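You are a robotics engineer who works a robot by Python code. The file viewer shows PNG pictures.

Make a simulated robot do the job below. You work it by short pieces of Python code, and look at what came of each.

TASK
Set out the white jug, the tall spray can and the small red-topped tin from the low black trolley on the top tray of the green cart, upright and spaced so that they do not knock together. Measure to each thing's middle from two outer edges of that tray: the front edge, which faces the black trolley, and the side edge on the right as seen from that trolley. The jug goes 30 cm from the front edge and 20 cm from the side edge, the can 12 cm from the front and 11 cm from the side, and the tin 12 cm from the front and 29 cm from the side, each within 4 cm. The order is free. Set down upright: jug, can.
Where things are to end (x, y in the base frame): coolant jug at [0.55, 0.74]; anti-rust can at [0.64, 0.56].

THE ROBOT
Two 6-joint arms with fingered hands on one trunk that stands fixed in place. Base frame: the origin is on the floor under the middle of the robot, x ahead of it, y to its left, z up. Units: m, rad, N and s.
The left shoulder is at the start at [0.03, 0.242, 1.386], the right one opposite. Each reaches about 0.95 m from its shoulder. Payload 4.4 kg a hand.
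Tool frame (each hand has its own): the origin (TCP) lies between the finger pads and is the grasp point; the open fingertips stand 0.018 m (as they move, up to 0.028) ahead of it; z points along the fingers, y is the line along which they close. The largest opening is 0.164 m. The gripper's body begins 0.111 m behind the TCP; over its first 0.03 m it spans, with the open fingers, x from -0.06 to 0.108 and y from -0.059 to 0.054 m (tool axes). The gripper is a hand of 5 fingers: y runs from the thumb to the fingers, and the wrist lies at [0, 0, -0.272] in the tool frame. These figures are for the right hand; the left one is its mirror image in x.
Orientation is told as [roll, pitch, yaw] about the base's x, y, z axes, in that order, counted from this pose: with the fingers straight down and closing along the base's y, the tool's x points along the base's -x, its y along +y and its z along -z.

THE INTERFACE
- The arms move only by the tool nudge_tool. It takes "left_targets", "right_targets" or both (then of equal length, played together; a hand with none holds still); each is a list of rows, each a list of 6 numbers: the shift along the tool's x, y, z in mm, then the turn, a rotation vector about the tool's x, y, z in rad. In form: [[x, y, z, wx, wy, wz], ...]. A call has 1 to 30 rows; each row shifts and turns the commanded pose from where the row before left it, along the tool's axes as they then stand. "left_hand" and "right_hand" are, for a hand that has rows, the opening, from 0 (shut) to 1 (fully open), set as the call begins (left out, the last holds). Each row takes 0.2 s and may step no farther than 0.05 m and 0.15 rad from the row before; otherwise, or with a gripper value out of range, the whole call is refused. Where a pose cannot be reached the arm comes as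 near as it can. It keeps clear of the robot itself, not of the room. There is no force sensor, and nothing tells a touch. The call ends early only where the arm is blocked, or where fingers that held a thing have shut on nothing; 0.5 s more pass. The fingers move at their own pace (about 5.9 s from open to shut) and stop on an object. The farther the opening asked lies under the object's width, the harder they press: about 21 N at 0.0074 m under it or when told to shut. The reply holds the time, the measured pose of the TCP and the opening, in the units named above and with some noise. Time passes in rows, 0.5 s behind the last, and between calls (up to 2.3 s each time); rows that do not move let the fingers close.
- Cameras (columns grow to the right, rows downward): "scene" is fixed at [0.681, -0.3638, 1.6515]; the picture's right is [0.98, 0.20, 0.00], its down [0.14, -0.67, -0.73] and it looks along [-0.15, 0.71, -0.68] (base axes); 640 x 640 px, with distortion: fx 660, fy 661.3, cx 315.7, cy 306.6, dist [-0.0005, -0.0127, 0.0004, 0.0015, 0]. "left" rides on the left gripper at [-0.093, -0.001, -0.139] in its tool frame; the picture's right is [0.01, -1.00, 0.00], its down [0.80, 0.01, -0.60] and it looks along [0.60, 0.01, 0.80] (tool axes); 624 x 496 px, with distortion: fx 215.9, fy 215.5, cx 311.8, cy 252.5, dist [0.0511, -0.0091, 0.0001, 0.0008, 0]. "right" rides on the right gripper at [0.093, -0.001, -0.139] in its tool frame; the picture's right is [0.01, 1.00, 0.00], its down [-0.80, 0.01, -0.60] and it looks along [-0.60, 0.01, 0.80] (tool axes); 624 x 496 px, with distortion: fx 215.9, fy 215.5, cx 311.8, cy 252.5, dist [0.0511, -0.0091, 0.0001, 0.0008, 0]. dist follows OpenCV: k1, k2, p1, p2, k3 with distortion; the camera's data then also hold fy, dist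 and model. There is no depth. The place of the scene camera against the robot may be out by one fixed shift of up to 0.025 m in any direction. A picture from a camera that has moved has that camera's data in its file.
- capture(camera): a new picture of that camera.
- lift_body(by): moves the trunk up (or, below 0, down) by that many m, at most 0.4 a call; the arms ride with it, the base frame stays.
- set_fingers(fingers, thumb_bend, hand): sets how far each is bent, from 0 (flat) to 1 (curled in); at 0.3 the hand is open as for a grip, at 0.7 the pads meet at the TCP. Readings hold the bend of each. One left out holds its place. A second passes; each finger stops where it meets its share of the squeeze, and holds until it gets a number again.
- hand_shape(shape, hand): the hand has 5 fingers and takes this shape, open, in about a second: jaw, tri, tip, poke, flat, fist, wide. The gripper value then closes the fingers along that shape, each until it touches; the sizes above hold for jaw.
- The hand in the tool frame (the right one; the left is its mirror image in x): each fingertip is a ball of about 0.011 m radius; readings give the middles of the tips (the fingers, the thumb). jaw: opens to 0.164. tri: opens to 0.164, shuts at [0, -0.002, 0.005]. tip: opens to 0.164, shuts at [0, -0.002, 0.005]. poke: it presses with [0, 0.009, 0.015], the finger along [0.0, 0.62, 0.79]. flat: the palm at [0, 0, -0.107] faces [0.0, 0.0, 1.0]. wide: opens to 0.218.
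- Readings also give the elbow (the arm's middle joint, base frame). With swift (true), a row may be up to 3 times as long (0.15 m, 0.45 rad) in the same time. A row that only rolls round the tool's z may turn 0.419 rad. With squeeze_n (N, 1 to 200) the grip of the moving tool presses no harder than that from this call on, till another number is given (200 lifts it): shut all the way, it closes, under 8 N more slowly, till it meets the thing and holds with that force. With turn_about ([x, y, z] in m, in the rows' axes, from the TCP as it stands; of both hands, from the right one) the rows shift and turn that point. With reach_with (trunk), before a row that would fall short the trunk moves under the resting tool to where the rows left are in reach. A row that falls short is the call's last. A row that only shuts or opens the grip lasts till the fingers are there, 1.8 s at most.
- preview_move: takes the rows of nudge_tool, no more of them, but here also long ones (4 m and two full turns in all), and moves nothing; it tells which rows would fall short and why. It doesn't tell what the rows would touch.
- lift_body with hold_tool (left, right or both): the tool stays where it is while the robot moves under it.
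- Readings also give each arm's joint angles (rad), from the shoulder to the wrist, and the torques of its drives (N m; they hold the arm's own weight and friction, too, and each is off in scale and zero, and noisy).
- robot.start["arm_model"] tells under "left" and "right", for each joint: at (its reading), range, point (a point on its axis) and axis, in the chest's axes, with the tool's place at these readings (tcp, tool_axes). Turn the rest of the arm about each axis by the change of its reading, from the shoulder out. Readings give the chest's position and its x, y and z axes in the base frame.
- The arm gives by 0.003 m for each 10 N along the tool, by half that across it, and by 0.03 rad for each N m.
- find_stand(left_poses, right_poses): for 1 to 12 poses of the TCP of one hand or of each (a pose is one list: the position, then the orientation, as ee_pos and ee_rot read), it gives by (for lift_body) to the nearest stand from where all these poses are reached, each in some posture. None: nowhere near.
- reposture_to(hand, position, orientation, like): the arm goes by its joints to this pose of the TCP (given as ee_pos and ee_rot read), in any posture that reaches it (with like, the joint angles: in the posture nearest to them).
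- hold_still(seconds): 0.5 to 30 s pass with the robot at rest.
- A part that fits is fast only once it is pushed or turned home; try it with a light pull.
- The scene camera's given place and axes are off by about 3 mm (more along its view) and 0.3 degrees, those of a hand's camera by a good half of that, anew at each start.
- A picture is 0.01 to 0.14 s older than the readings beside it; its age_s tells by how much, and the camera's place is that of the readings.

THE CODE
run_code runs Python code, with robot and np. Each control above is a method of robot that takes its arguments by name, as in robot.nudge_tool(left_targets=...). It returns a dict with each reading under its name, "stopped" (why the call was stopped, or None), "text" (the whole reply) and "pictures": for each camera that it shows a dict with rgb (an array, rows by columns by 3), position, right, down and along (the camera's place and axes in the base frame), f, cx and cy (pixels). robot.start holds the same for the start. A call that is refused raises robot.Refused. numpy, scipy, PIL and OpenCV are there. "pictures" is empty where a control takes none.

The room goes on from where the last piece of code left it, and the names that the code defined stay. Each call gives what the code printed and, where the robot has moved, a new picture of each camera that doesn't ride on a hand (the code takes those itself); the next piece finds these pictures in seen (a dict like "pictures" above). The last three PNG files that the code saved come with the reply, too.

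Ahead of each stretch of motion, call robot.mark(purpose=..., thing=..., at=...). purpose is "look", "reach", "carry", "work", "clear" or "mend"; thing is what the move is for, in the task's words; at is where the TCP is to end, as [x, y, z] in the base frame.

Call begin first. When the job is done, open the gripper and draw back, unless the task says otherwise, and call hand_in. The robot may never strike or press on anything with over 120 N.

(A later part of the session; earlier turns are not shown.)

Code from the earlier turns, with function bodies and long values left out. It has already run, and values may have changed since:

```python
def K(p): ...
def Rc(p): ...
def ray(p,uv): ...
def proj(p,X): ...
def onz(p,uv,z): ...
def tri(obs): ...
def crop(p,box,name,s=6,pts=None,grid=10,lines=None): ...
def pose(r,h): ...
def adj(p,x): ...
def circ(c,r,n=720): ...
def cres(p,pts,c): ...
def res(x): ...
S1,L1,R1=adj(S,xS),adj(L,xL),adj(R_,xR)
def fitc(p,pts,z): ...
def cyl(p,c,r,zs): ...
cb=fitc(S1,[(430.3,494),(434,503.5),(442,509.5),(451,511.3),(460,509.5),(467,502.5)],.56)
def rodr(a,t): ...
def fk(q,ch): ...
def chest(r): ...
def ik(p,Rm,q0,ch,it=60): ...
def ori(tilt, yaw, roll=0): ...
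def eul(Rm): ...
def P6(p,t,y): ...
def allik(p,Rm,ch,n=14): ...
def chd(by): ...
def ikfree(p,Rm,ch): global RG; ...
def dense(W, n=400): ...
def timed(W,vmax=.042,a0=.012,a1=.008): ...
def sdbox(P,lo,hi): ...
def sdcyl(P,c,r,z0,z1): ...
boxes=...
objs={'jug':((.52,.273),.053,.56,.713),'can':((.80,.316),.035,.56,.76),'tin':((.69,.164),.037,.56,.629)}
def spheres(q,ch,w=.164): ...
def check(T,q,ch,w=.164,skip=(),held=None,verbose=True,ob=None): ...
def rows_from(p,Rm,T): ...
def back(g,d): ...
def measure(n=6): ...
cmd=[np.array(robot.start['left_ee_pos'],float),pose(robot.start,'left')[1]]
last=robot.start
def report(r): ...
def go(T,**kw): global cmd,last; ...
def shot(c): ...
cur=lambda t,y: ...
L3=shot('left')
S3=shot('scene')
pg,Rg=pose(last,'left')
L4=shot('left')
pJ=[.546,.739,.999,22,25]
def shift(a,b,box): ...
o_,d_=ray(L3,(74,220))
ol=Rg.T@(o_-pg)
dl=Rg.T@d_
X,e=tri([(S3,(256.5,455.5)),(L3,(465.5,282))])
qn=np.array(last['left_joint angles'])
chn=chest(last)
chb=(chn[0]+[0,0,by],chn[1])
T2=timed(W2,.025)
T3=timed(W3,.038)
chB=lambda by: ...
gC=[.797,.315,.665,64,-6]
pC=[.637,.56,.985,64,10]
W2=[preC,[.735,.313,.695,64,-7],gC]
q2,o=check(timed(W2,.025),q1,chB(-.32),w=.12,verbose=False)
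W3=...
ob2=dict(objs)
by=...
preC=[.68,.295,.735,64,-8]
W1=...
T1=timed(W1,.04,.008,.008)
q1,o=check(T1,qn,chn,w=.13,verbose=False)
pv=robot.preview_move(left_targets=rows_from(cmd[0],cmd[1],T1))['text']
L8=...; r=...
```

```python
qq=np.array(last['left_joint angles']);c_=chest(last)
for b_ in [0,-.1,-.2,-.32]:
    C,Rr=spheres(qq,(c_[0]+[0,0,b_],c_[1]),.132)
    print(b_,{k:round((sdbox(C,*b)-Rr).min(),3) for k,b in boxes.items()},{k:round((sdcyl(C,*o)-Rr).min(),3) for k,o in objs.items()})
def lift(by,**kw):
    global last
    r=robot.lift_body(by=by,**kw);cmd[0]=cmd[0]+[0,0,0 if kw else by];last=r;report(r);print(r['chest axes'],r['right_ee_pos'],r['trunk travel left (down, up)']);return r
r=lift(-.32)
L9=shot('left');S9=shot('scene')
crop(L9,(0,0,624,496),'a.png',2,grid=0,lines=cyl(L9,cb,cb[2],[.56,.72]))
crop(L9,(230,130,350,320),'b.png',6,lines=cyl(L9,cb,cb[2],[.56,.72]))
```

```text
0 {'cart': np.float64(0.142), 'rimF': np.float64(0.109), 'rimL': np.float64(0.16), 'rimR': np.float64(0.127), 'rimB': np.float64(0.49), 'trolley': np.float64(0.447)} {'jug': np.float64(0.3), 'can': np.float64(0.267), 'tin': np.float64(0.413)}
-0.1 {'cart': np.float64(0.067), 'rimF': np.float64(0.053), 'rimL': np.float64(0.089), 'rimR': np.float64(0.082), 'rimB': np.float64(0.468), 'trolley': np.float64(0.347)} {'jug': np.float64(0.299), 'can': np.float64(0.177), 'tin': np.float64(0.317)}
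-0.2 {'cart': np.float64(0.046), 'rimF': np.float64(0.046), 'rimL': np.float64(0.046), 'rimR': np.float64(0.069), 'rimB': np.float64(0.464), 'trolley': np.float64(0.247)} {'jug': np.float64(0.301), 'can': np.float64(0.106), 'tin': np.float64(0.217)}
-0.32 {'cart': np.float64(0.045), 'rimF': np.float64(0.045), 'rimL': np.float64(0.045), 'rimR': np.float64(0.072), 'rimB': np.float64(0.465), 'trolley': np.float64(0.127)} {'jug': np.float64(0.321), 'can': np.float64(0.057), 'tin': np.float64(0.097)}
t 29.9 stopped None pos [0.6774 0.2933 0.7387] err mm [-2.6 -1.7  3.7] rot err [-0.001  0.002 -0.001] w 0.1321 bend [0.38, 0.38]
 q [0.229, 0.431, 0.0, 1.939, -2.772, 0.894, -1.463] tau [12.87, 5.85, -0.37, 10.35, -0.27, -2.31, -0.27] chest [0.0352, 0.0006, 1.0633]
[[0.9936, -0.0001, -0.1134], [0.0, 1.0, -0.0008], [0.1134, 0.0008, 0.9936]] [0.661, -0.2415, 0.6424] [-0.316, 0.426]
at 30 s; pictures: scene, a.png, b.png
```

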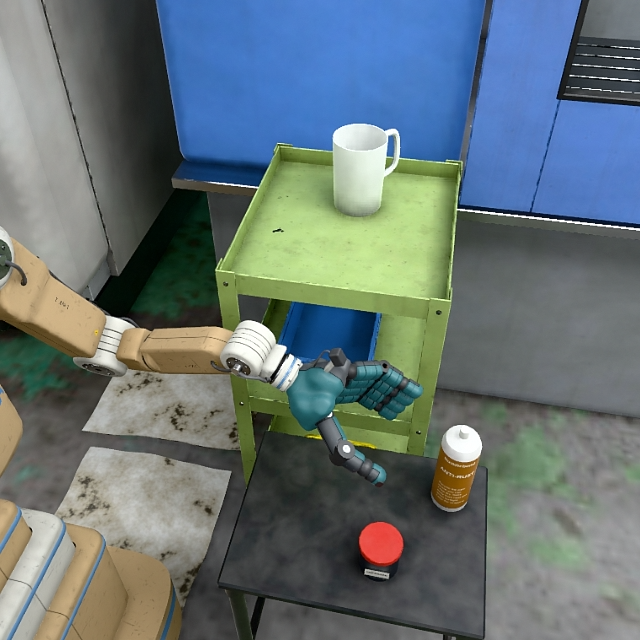

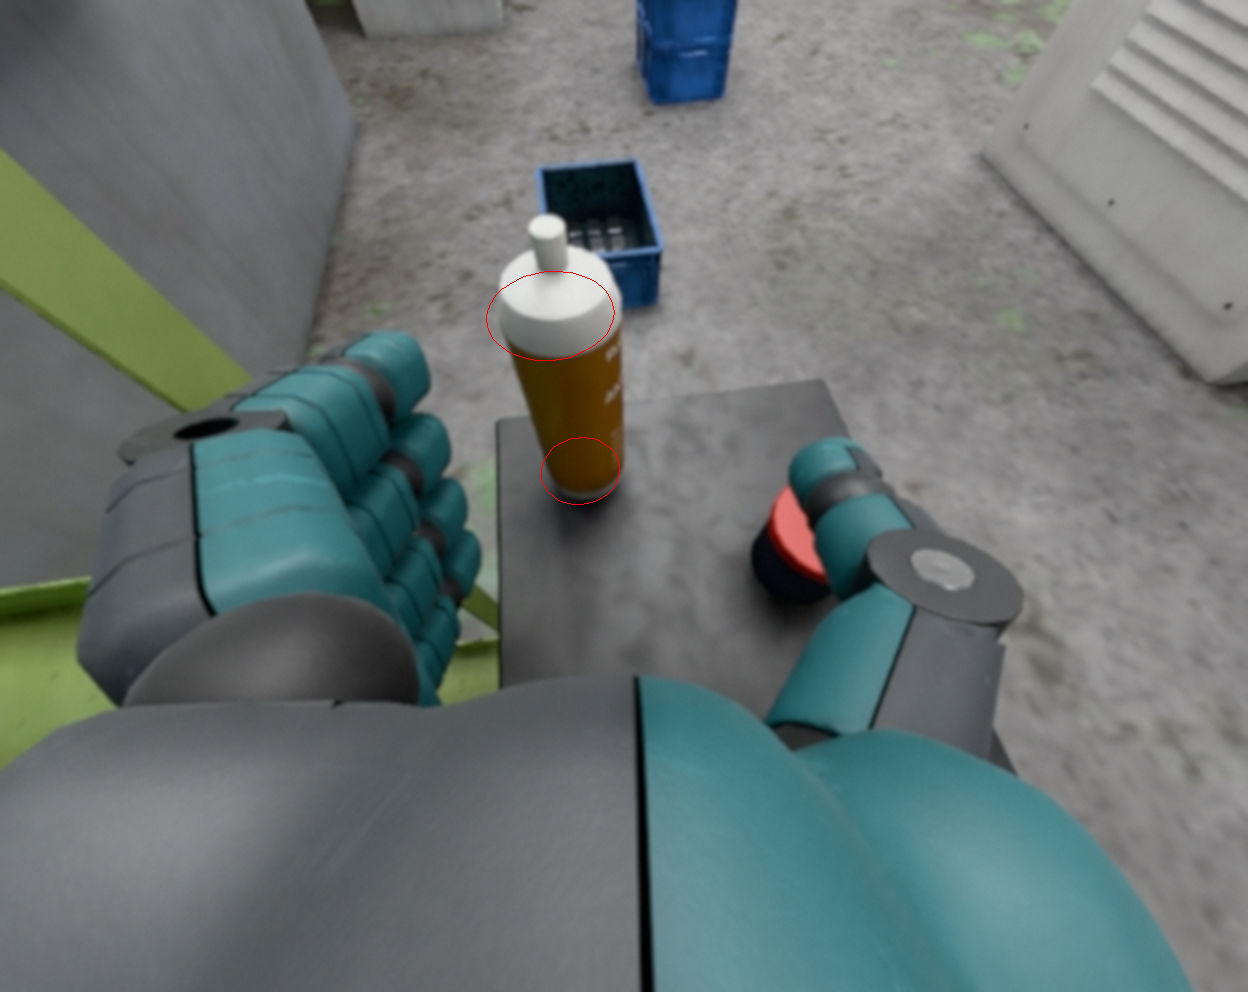

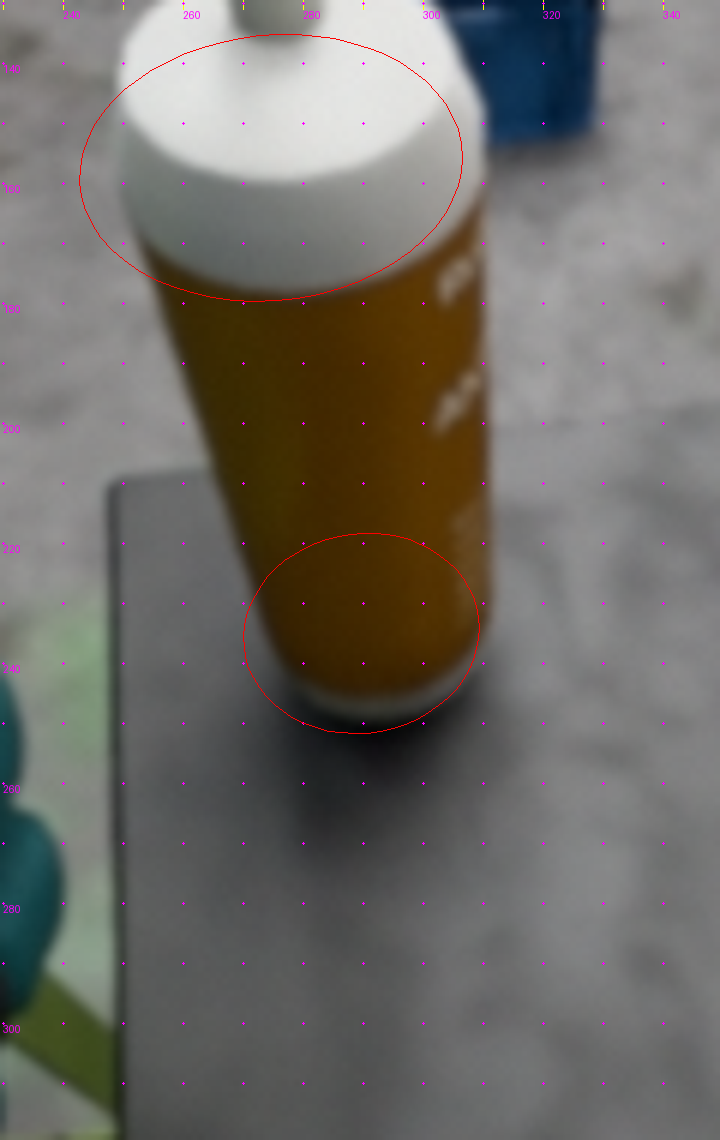

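```python
def avgshot(c='left',n=6):
    ps=[robot.capture(camera=c)['pictures'][c] for _ in range(n)]
    q=dict(ps[-1])
    for k in['position','right','down','along']:q[k]=np.mean([p[k] for p in ps],0)
    q['rgb']=np.mean([p['rgb'] for p in ps],0).astype(np.uint8)
    print('cam sd',np.std([p['position'] for p in ps],0))
    return q
L9=avgshot()
print('nozzle',tri([(L9,(273,111.5)),(S1,(464.3,429.5))]))
top=[(249.3,159),(253,169),(262,175.5),(276,177.8),(291,175.7),(302,170),(309.7,161)]
for z in [.715,.72,.725]:print(z,fitc(L9,top,z),fitc(S1,[(440.7,445),(445,453.5),(453,459.8),(462,461.7),(471,460),(479,454)],z))
print('base',fitc(L9,[(273,234),(279,245),(291,249.5),(303,245.5),(310.5,234)],.56))
gC=[.797,.3135,.660,64,-6]
W2=[cur(64,-8),[.735,.311,.693,64,-7],gC]
T2=timed(W2,.025,.008,.006)
q2,o=check(T2,np.array(last['left_joint angles']),chest(last),w=.12)
```

```text
cam sd [0. 0. 0.]
nozzle (array([0.798 , 0.3102, 0.7668]), [0.0002, 0.0002])
0.715 [0.8076 0.3111 0.0344] [0.7989 0.3167 0.0331]
0.72 [0.8012 0.3109 0.0334] [0.7983 0.3131 0.0329]
0.725 [0.7949 0.3107 0.0324] [0.7977 0.3094 0.0327]
base [0.8037 0.3123 0.033 ]
[0.683 0.296 0.732] [64. -8.] [ 0.25  0.43  1.88 -2.76  0.86 -1.48] e0.000 mg0.10 dq0.06 cart 0.034
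[0.69  0.299 0.726] [64. -8.] [ 0.26  0.42  1.84 -2.75  0.84 -1.5 ] e0.000 mg0.11 dq0.04 cart 0.031
[0.703 0.304 0.715] [64. -8.] [ 0.28  0.42  1.77 -2.75  0.8  -1.52] e0.000 mg0.12 dq0.07 cart 0.029
[0.721 0.309 0.702] [64. -7.] [ 0.32  0.41  1.68 -2.73  0.75 -1.55] e0.000 mg0.13 dq0.09 can 0.026
[0.74  0.311 0.69 ] [64. -7.] [ 0.36  0.39  1.59 -2.73  0.71 -1.58] e0.000 mg0.13 dq0.10 can 0.020
[0.759 0.313 0.679] [64. -7.] [ 0.41  0.38  1.49 -2.72  0.66 -1.61] e0.000 mg0.14 dq0.10 can 0.017
[0.775 0.313 0.67 ] [64. -6.] [ 0.45  0.37  1.4  -2.71  0.62 -1.63] e0.000 mg0.15 dq0.08 can 0.019
[0.787 0.313 0.665] [64. -6.] [ 0.48  0.36  1.34 -2.7   0.59 -1.65] e0.000 mg0.16 dq0.06 can 0.020
[0.794 0.313 0.661] [64. -6.] [ 0.5   0.36  1.3  -2.7   0.57 -1.67] e0.000 mg0.16 dq0.04 can 0.021
[0.797 0.313 0.66 ] [64. -6.] [ 0.51  0.36  1.28 -2.7   0.57 -1.67] e0.000 mg0.17 dq0.02 can 0.021
at 30 s; pictures: none, as the robot has not moved
```

```python
objs['can']=((.799,.311),.034,.56,.768)
gC=[.799,.3145,.659,64,-6]
T2=timed([cur(64,-8),[.735,.312,.693,64,-7],gC],.025,.008,.006)
robot.mark(purpose='reach',thing='tall spray can',at=gC[:3])
r=go(T2,left_hand=.66)
if not r['stopped']:
    r=go([gC]*2,left_hand=0.,squeeze_n=18)
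print(np.array(r['left_fingertips']))
L10=shot('left');S10=shot('scene')
cc=(.799,.311)
crop(L10,(0,0,624,496),'a.png',2,grid=0,lines=cyl(L10,cc,.033,[.56,.722]))
crop(S10,(330,360,530,560),'b.png',5,grid=0,lines=cyl(S10,cc,.033,[.56,.722]))
```

```text
t 32.2 stopped None pos [0.798  0.3128 0.6603] err mm [-1.  -1.7  1.3] rot err [-0.001  0.001 -0.005] w 0.108 bend [0.44, 0.44]
 q [0.494, 0.36, 0.0, 1.335, -2.709, 0.593, -1.655] tau [18.63, 7.54, -0.41, 12.0, -0.1, -2.21, -0.13] chest [0.0366, 0.0015, 1.0621]
t 35.8 stopped None pos [0.798  0.313  0.6603] err mm [-1.  -1.5  1.3] rot err [ 0.003  0.003 -0.004] w 0.0588 bend [0.58, 0.53]
 q [0.494, 0.358, 0.0, 1.335, -2.714, 0.593, -1.653] tau [18.61, 6.77, -0.05, 11.8, 0.09, -2.15, -0.07] chest [0.0366, 0.0016, 1.0621]
[[-0.0436  0.036   0.0073]
 [-0.0151  0.0358  0.0067]
 [ 0.0143  0.0368  0.007 ]
 [ 0.0431  0.0355  0.0073]
 [-0.0005 -0.0478  0.0036]]
at 36 s; pictures: scene, a.png, b.png
```

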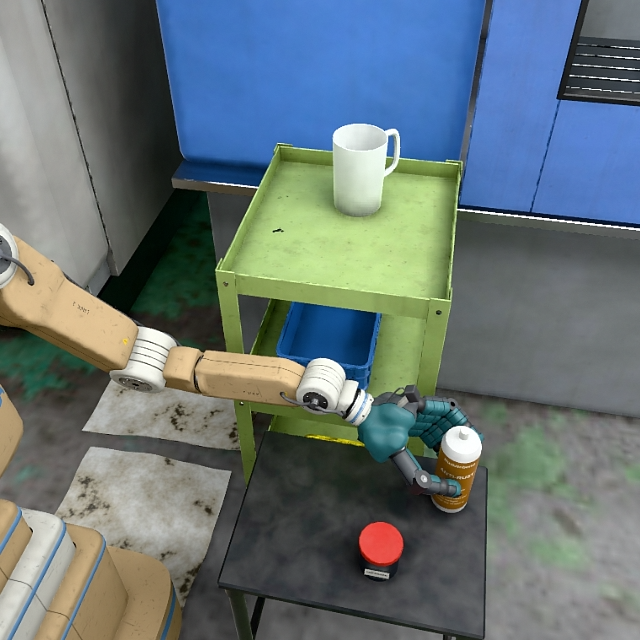

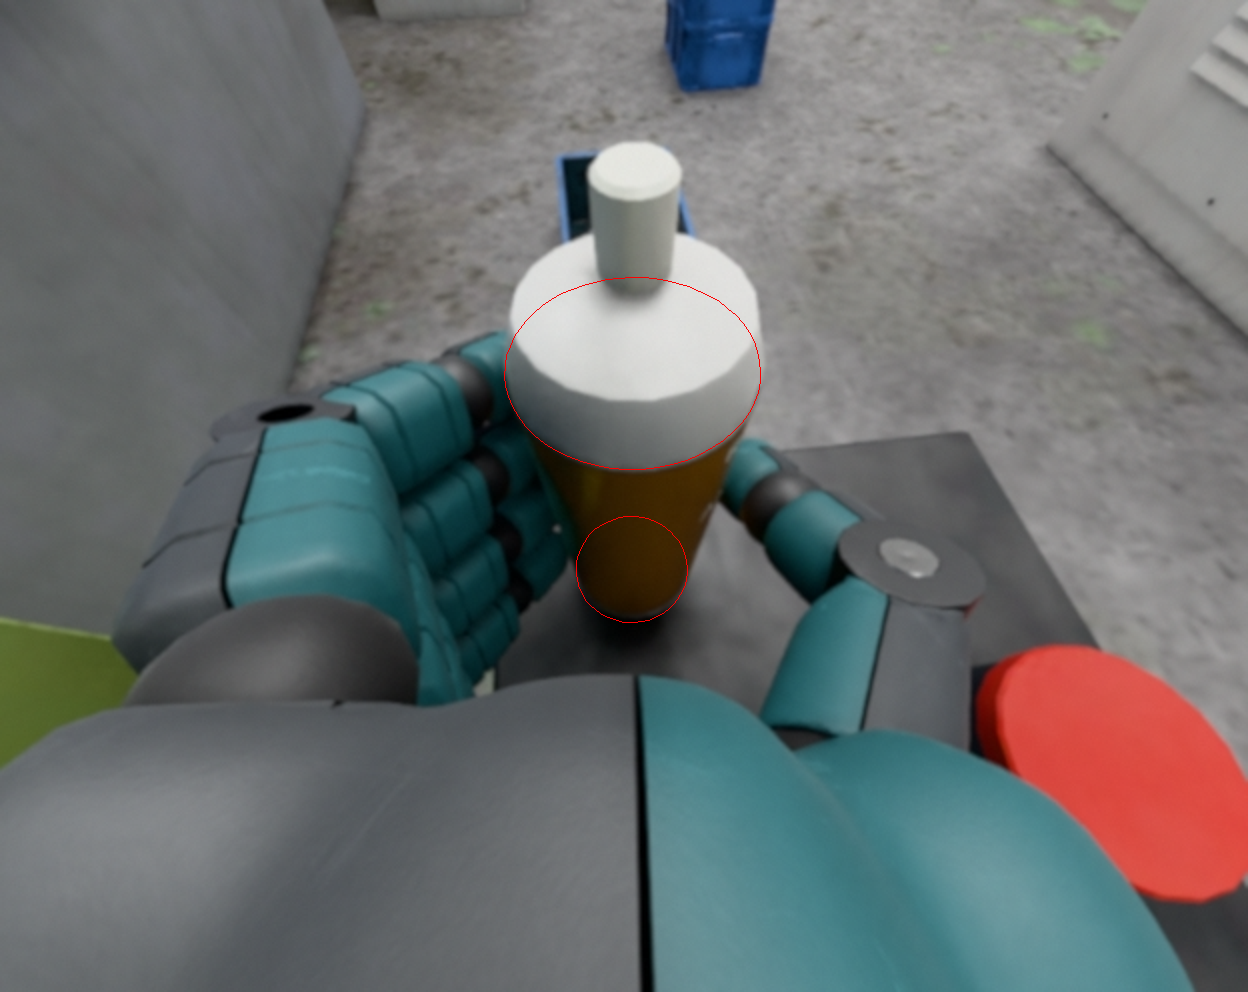

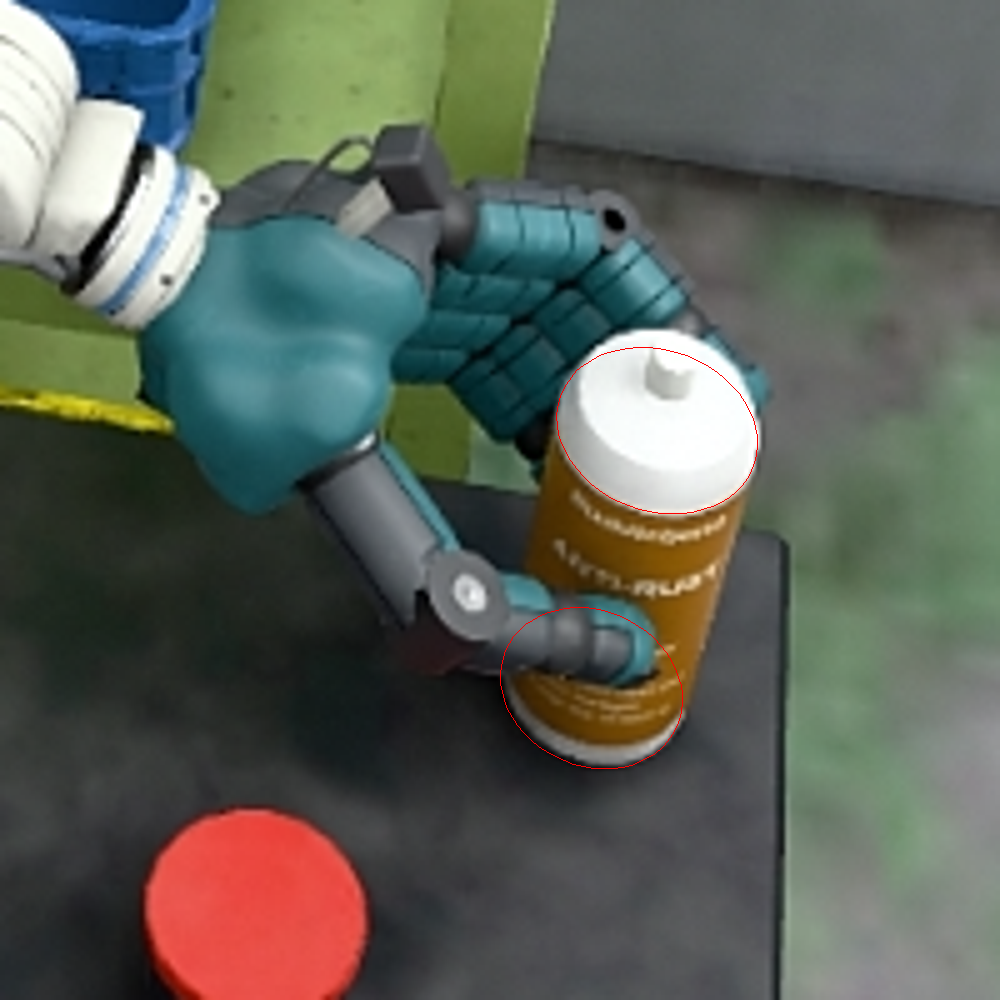

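```python
pg,Rg=pose(last,'left');can_in=Rg.T@(np.array([.7995,.311,.56])-pg)
tp=np.array([.64,.561,.881])-ori(64,12)@can_in;print(can_in,tp)
robot.mark(purpose='carry',thing='tall spray can',at=[float(v) for v in tp])
r=lift(.14)
L11=shot('left');S11=shot('scene')
p,M=pose(r,'left');b=p+M@can_in;print(b)
print('slip',shift(L10,L11,(262,170,372,250)))
crop(L11,(0,0,624,496),'a.png',2,grid=0,lines=cyl(L11,b,.033,[b[2],b[2]+.162]))
crop(S11,(330,300,530,500),'b.png',5,grid=0,lines=cyl(S11,b,.033,[b[2],b[2]+.162]))
pC=[tp[0],tp[1],.98,64,12]
W3=[cur(64,-6),[.775,.297,.92,64,-7],[.735,.325,1.04,64,-5],[.685,.42,1.072,64,1],[.642,.545,1.05,64,10],[pC[0],pC[1],pC[2]+.02,64,12]]
T3=timed(W3,.036,.008,.006)
q3,o=check(T3,np.array(last['left_joint angles']),chest(last),w=.07,skip=('can',),held=(.034,.1,.207))
print(robot.preview_move(left_targets=rows_from(cmd[0],cmd[1],np.vstack([T3,[pC]])))['text'])
```

```text
[ 0.0893 -0.002   0.0458] [0.6376 0.5626 0.9813]
t 38.1 stopped None pos [0.7978 0.3131 0.7981] err mm [-1.2 -1.4 -0.9] rot err [-0.001  0.003 -0.005] w 0.0588 bend [0.58, 0.53]
 q [0.482, 0.33, 0.0, 1.237, -2.686, 0.565, -1.71] tau [21.96, 8.31, -0.24, 14.43, 0.03, -3.16, -0.08] chest [0.0195, 0.0016, 1.2028]
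[[0.9991, 0.0, -0.0413], [0.0, 1.0, -0.0009], [0.0413, 0.0009, 0.9991]] [0.6618, -0.2421, 0.779] [-0.456, 0.286]
[0.7993 0.3108 0.6978]
slip [-0.3629  0.9789]
[0.798 0.313 0.804] [64. -6.] [ 0.5   0.33  1.2  -2.68  0.56 -1.72] e0.000 mg0.18 dq0.03 rimF 0.036 load:cart 0.102
[0.796 0.31  0.816] [64. -6.] [ 0.5   0.34  1.25 -2.69  0.59 -1.69] e0.000 mg0.17 dq0.04 rimF 0.036 load:cart 0.105
[0.793 0.305 0.836] [64. -7.] [ 0.49  0.34  1.32 -2.72  0.65 -1.66] e0.000 mg0.15 dq0.07 rimF 0.035 load:cart 0.108
[0.788 0.301 0.863] [64. -7.] [ 0.49  0.36  1.4  -2.73  0.73 -1.62] e0.000 mg0.13 dq0.09 rimF 0.033 load:cart 0.111
[0.781 0.298 0.896] [64. -7.] [ 0.49  0.38  1.5  -2.75  0.82 -1.57] e0.000 mg0.12 dq0.10 rimF 0.030 load:cart 0.112
[0.773 0.297 0.93 ] [64. -7.] [ 0.5   0.41  1.59 -2.74  0.91 -1.52] e0.000 mg0.12 dq0.09 rimF 0.028 load:cart 0.111
[0.764 0.301 0.964] [64. -7.] [ 0.51  0.45  1.66 -2.73  0.99 -1.47] e0.000 mg0.13 dq0.08 rimF 0.027 load:cart 0.106
[0.755 0.307 0.997] [64. -6.] [ 0.53  0.51  1.73 -2.71  1.07 -1.42] e0.000 mg0.15 dq0.08 rimF 0.030 load:rimF 0.099
[0.743 0.318 1.028] [64. -6.] [ 0.54  0.57  1.79 -2.68  1.14 -1.36] e0.000 mg0.19 dq0.07 rimF 0.037 load:rimF 0.089
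[0.725 0.337 1.05 ] [64. -4.] [ 0.53  0.67  1.86 -2.63  1.18 -1.29] e0.000 mg0.23 dq0.09 rimF 0.051 load:rimF 0.075
[0.71  0.366 1.062] [64. -2.] [ 0.5   0.78  1.9  -2.58  1.17 -1.22] e0.000 mg0.28 dq0.11 rimL 0.074 load:rimF 0.058
[0.695 0.397 1.07 ] [64. -1.] [ 0.45  0.89  1.92 -2.52  1.13 -1.14] e0.000 mg0.34 dq0.12 rimF 0.094 load:rimF 0.051
[0.681 0.429 1.072] [64.  2.] [ 0.4   1.01  1.93 -2.48  1.07 -1.07] e0.000 mg0.38 dq0.11 rimF 0.099 load:rimF 0.052
[0.669 0.461 1.07 ] [64.  4.] [ 0.33  1.11  1.93 -2.45  1.   -1.  ] e0.000 mg0.41 dq0.11 rimF 0.109 load:rimF 0.050
[0.658 0.494 1.066] [64.  6.] [ 0.25  1.21  1.91 -2.43  0.92 -0.93] e0.000 mg0.43 dq0.10 rimF 0.125 load:rimF 0.047
[0.648 0.524 1.059] [64.  8.] [ 0.19  1.29  1.89 -2.43  0.84 -0.87] e0.000 mg0.44 dq0.08 jug 0.097 load:rimF 0.057
[0.641 0.548 1.048] [64. 10.] [ 0.13  1.32  1.87 -2.45  0.79 -0.82] e0.000 mg0.41 dq0.05 jug 0.075 load:cart 0.066
[0.639 0.556 1.029] [64. 11.] [ 0.11  1.29  1.86 -2.49  0.77 -0.82] e0.000 mg0.37 dq0.04 jug 0.067 load:cart 0.047
[0.638 0.56  1.014] [64. 12.] [ 0.1   1.25  1.84 -2.52  0.76 -0.83] e0.000 mg0.34 dq0.03 jug 0.063 load:cart 0.032
[0.638 0.562 1.004] [64. 12.] [ 0.09  1.23  1.84 -2.54  0.76 -0.83] e0.000 mg0.32 dq0.02 jug 0.062 load:cart 0.022
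[0.638 0.563 1.   ] [64. 12.] [ 0.09  1.22  1.83 -2.55  0.76 -0.84] e0.000 mg0.31 dq0.01 jug 0.061 load:cart 0.018
every row is in reach
left fingertips at the last pose, as now bent (base frame): [[0.654, 0.602, 1.017], [0.641, 0.599, 0.991], [0.629, 0.596, 0.965], [0.617, 0.594, 0.939], [0.649, 0.515, 0.98]]
at 38 s; pictures: scene, a.png, b.png
```

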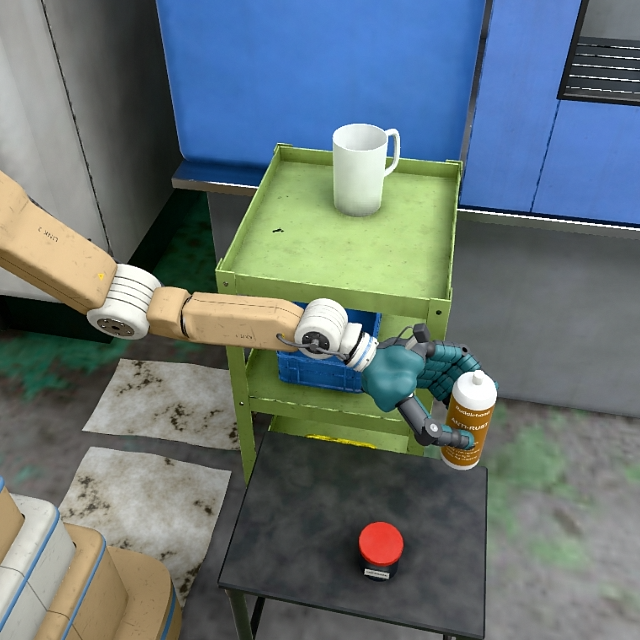

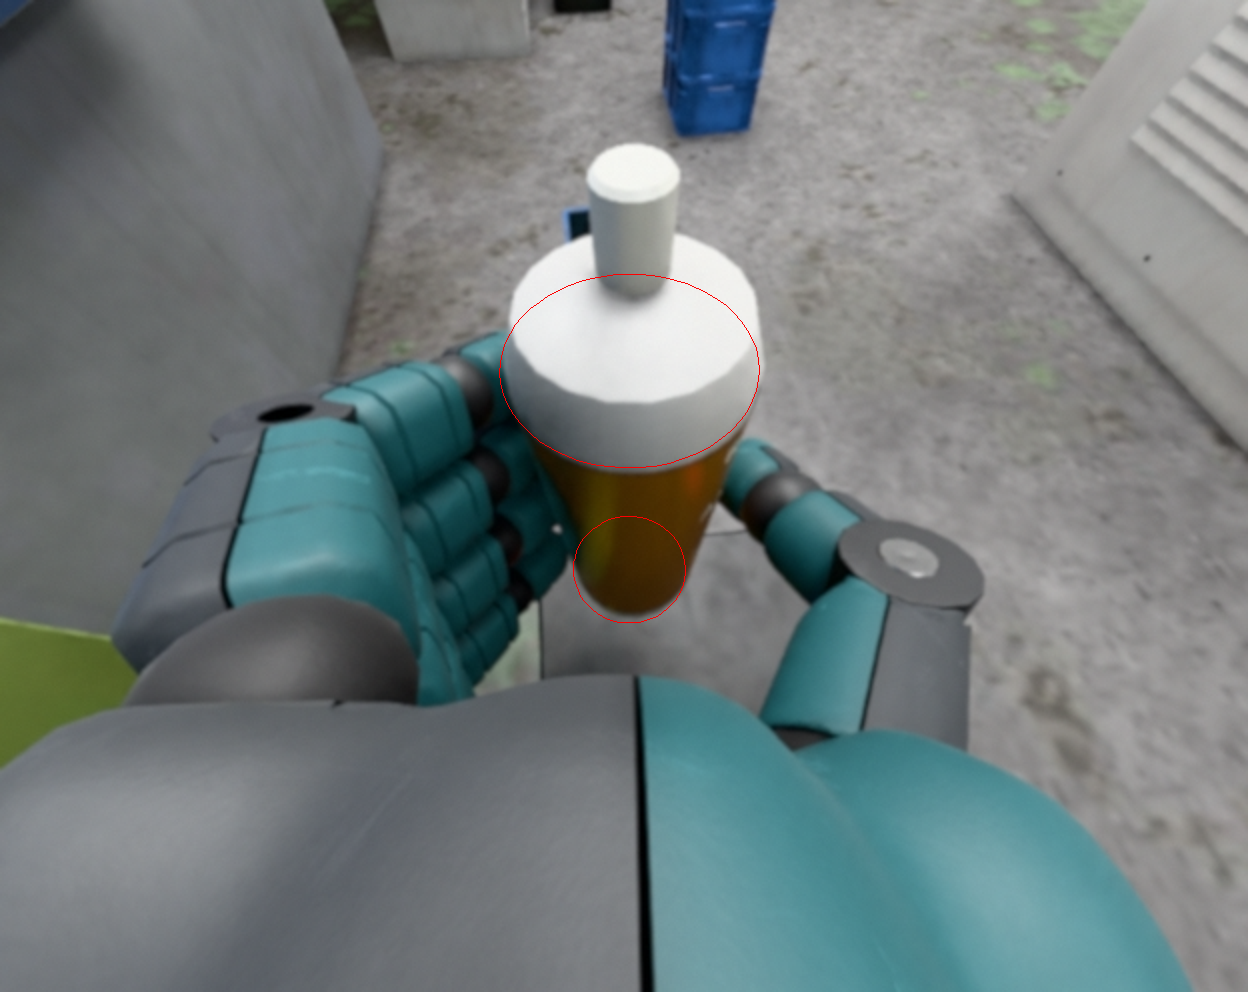

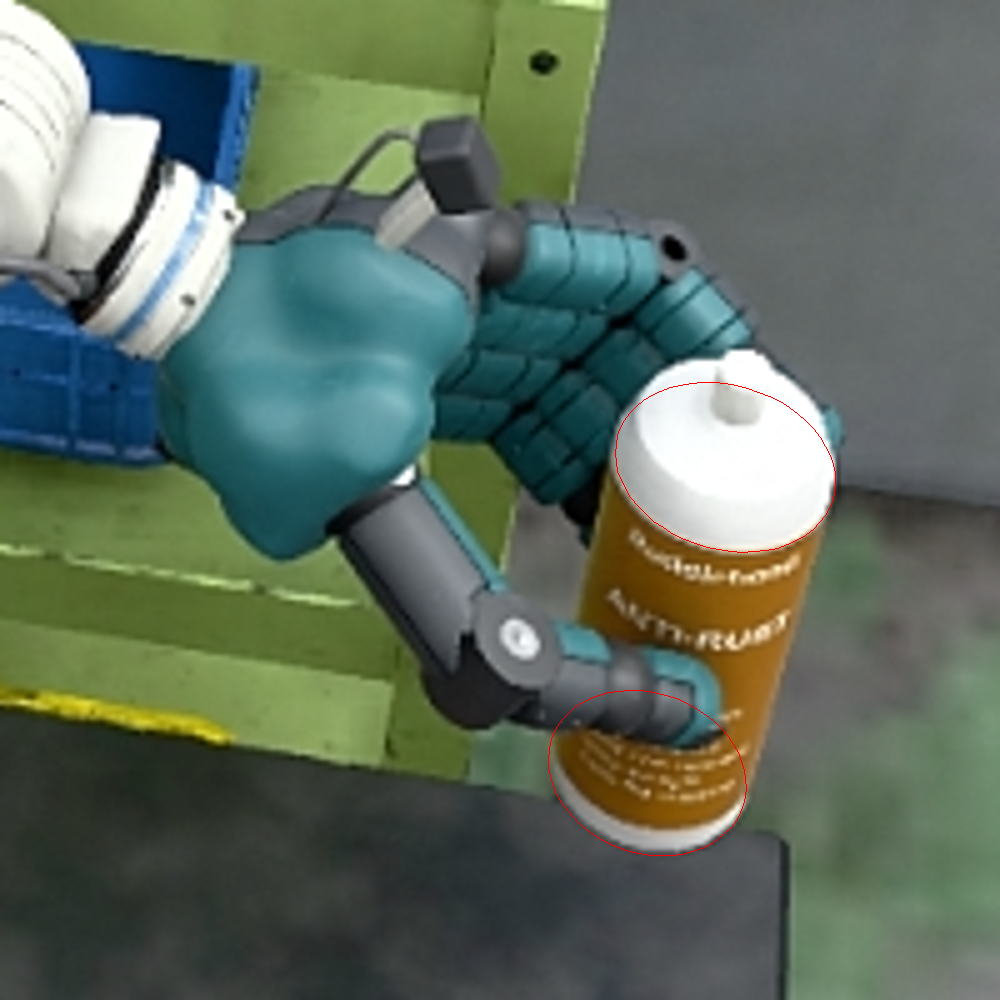

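```python
r=go(T3)
L12=shot('left');S12=shot('scene')
p,M=pose(r,'left');b=p+M@can_in;print(b)
print('slip',shift(L10,L12,(262,170,372,250)))
crop(L12,(0,0,624,496),'a.png',2,grid=0,lines=cyl(L12,b,.033,[b[2],b[2]+.162]))
crop(S12,(260,90,480,300),'b.png',5,grid=0,lines=cyl(S12,b,.033,[b[2],b[2]+.162]))
```

```text
t 42.7 stopped None pos [0.6373 0.5631 1.0009] err mm [-0.3  0.5  0.9] rot err [ 0.002  0.002 -0.003] w 0.0588 bend [0.58, 0.53]
 q [0.07, 1.255, 0.0, 1.868, -2.562, 0.757, -0.789] tau [13.26, 19.69, -0.25, 4.2, -1.52, -2.38, -0.1] chest [0.016, 0.0025, 1.2031]
[0.6394 0.5617 0.9006]
slip [1.3582 0.9948]
at 43 s; pictures: scene, a.png, b.png
```

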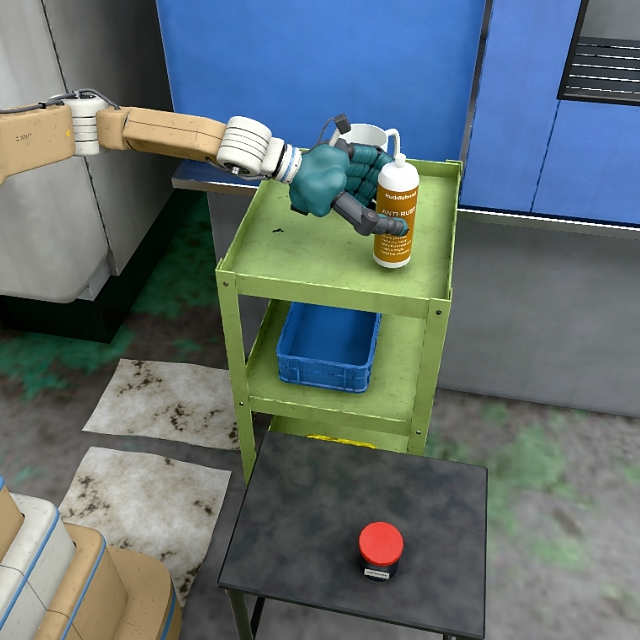

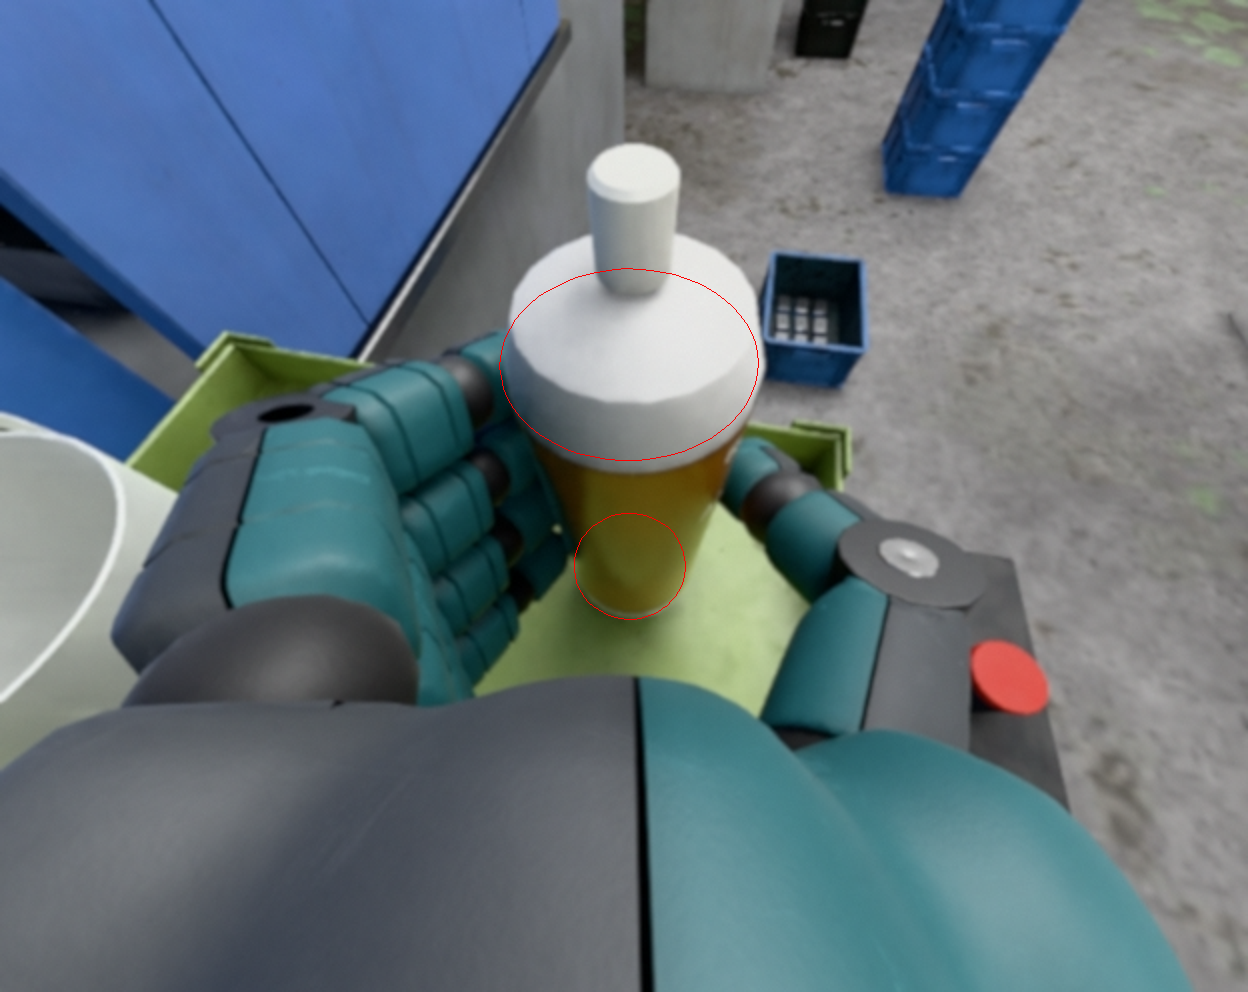

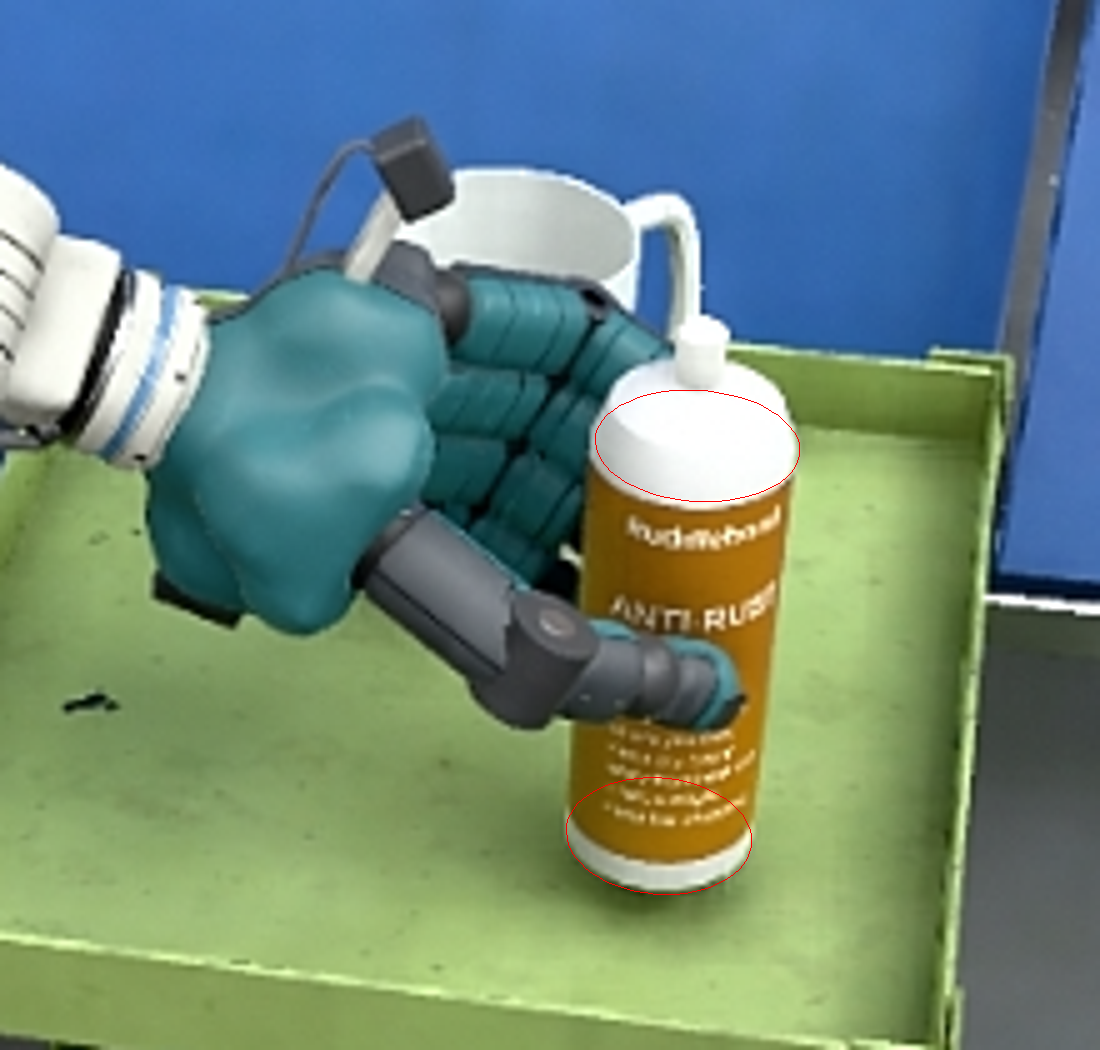

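```python
pC=[.638,.5622,.9785,64,12]
r=go(timed([cur(64,12),pC],.007,.005,.0015))
L13=shot('left');S13=shot('scene')
p,M=pose(r,'left');b=p+M@can_in;print(b)
crop(S13,(260,90,480,300),'b.png',5,grid=0)
# tin refit
lid8=tri([(L8,(363.7,313.8)),(S1,(380.7,542))]);print(lid8)
print(fitc(L10,[(498,345),(510,329),(535,323),(570,333),(600,358),(620,437),(598,449),(560,437),(520,400)],.628))
objs['can']=((.64,.561),.034,.88,1.088)
gT=[.688,.163,.609,24,-34]
W4=[pC,[.585,.551,1.005,63,12],[.545,.50,1.04,54,7],[.55,.37,1.02,42,-10],[.59,.24,.90,30,-27],[.63,.20,.78,25,-33],back(gT,.095)]
T4=timed(W4,.04,.008,.008)
q4,o=check(T4,np.array(last['left_joint angles']),chest(last),w=.115)
q5,o=check(timed([back(gT,.095),gT],.025),q4,chest(last),w=.115)
print(robot.preview_move(left_targets=rows_from(cmd[0],cmd[1],np.vstack([T4,[gT]])))['text'])
```

```text
t 44.4 stopped None pos [0.6368 0.5598 0.9815] err mm [-1.2 -2.4  3. ] rot err [ 0.003  0.002 -0.001] w 0.0588 bend [0.58, 0.53]
 q [0.065, 1.19, 0.0, 1.854, -2.604, 0.754, -0.819] tau [12.33, 17.38, -0.29, 4.72, -0.97, -1.63, -0.04] chest [0.0155, 0.002, 1.2032]
[0.639  0.5585 0.8812]
(array([0.6888, 0.1619, 0.6316]), [0.001, 0.001])
[0.6905 0.1589 0.0355]
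[0.633 0.562 0.981] [64. 12.] [ 0.08  1.17  1.82 -2.59  0.74 -0.86] e0.000 mg0.27 dq0.04 can 0.021
[0.621 0.561 0.986] [64. 12.] [ 0.03  1.23  1.86 -2.59  0.73 -0.78] e0.000 mg0.27 dq0.07 can 0.021
[0.602 0.557 0.995] [64. 12.] [-0.04  1.34  1.93 -2.61  0.71 -0.65] e0.000 mg0.25 dq0.14 can 0.027
[0.579 0.548 1.01 ] [63. 12.] [-0.16  1.54  2.01 -2.65  0.66 -0.4 ] e0.000 mg0.21 dq0.25 can 0.030
[0.556 0.527 1.029] [59. 10.] [-0.39  2.01  2.08 -2.78  0.48  0.17] e0.016 mg0.08 dq0.56 can 0.018
[0.545 0.496 1.04 ] [53.  7.] [-0.32  2.08  2.11 -2.43  0.45 -0.11] e0.035 mg0.40 dq0.35 can 0.012
[0.546 0.458 1.037] [49.  2.] [-0.14  1.88  2.14 -2.14  0.63 -0.54] e0.006 mg0.37 dq0.43 can 0.022
[0.547 0.419 1.031] [46. -3.] [ 0.08  1.57  2.16 -2.03  0.94 -0.86] e0.000 mg0.35 dq0.32 can 0.044
[0.549 0.381 1.023] [43. -9.] [ 0.24  1.33  2.16 -2.03  1.21 -1.03] e0.000 mg0.35 dq0.27 rimF 0.053
[0.553 0.344 1.009] [ 40. -13.] [ 0.36  1.1   2.15 -2.08  1.44 -1.16] e0.000 mg0.37 dq0.23 rimF 0.045
[0.561 0.313 0.987] [ 37. -17.] [ 0.43  0.9   2.11 -2.17  1.61 -1.28] e0.000 mg0.40 dq0.20 rimF 0.049
[0.569 0.285 0.961] [ 34. -21.] [ 0.46  0.72  2.06 -2.27  1.71 -1.4 ] e0.000 mg0.30 dq0.18 rimF 0.063
[0.579 0.261 0.932] [ 32. -24.] [ 0.48  0.57  2.   -2.38  1.77 -1.53] e0.000 mg0.24 dq0.15 rimF 0.049
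[0.59 0.24 0.9 ] [ 30. -27.] [ 0.49  0.46  1.91 -2.48  1.78 -1.65] e0.000 mg0.23 dq0.12 rimF 0.048
[0.602 0.225 0.866] [ 28. -29.] [ 0.5   0.37  1.82 -2.57  1.76 -1.76] e0.000 mg0.25 dq0.11 rimF 0.058
[0.613 0.213 0.83 ] [ 26. -31.] [ 0.51  0.3   1.71 -2.63  1.71 -1.85] e0.000 mg0.23 dq0.11 rimF 0.070
[0.625 0.203 0.794] [ 25. -33.] [ 0.51  0.25  1.6  -2.69  1.64 -1.92] e0.000 mg0.18 dq0.11 rimF 0.082
[0.636 0.196 0.76 ] [ 25. -33.] [ 0.52  0.21  1.49 -2.73  1.56 -1.98] e0.000 mg0.14 dq0.11 rimF 0.093
[0.645 0.19  0.734] [ 24. -34.] [ 0.53  0.19  1.39 -2.75  1.49 -2.01] e0.000 mg0.12 dq0.10 tin 0.091
[0.651 0.187 0.714] [ 24. -34.] [ 0.54  0.17  1.32 -2.76  1.43 -2.04] e0.000 mg0.10 dq0.07 tin 0.072
[0.654 0.185 0.701] [ 24. -34.] [ 0.55  0.17  1.27 -2.76  1.39 -2.05] e0.000 mg0.10 dq0.05 tin 0.061
[0.656 0.185 0.696] [ 24. -34.] [ 0.55  0.16  1.25 -2.76  1.38 -2.05] e0.000 mg0.10 dq0.02 tin 0.056
[0.658 0.183 0.691] [ 24. -34.] [ 0.56  0.16  1.22 -2.77  1.36 -2.06] e0.000 mg0.10 dq0.02 tin 0.052
[0.663 0.18  0.677] [ 24. -34.] [ 0.58  0.15  1.16 -2.77  1.31 -2.07] e0.000 mg0.09 dq0.07 tin 0.040
[0.67  0.175 0.657] [ 24. -34.] [ 0.6   0.14  1.05 -2.77  1.24 -2.09] e0.000 mg0.09 dq0.10 tin 0.026
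[0.678 0.17  0.637] [ 24. -34.] [ 0.64  0.13  0.94 -2.77  1.15 -2.11] e0.000 mg0.09 dq0.12 tin 0.018
[0.683 0.166 0.622] [ 24. -34.] [ 0.67  0.12  0.83 -2.76  1.08 -2.13] e0.000 mg0.10 dq0.11 tin 0.018
[0.687 0.164 0.612] [ 24. -34.] [ 0.7   0.12  0.76 -2.76  1.04 -2.15] e0.000 mg0.11 dq0.07 trolley 0.013
[0.688 0.163 0.609] [ 24. -34.] [ 0.71  0.12  0.73 -2.75  1.02 -2.15] e0.000 mg0.11 dq0.03 trolley 0.009
left hand would fall short: row 5, 6, 7, 8 (row 5: joint 4 at its end (1 is at the shoulder); short by 0.02 m and 0.035 rad; another posture of the arm reaches the last pose; with reach_with the robot looks for a place from which the rows are in reach)
left fingertips at the last pose, as now bent (base frame): [[0.742, 0.167, 0.621], [0.72, 0.182, 0.61], [0.699, 0.197, 0.598], [0.676, 0.212, 0.587], [0.661, 0.121, 0.608]]
at 44 s; pictures: scene, b.png
```

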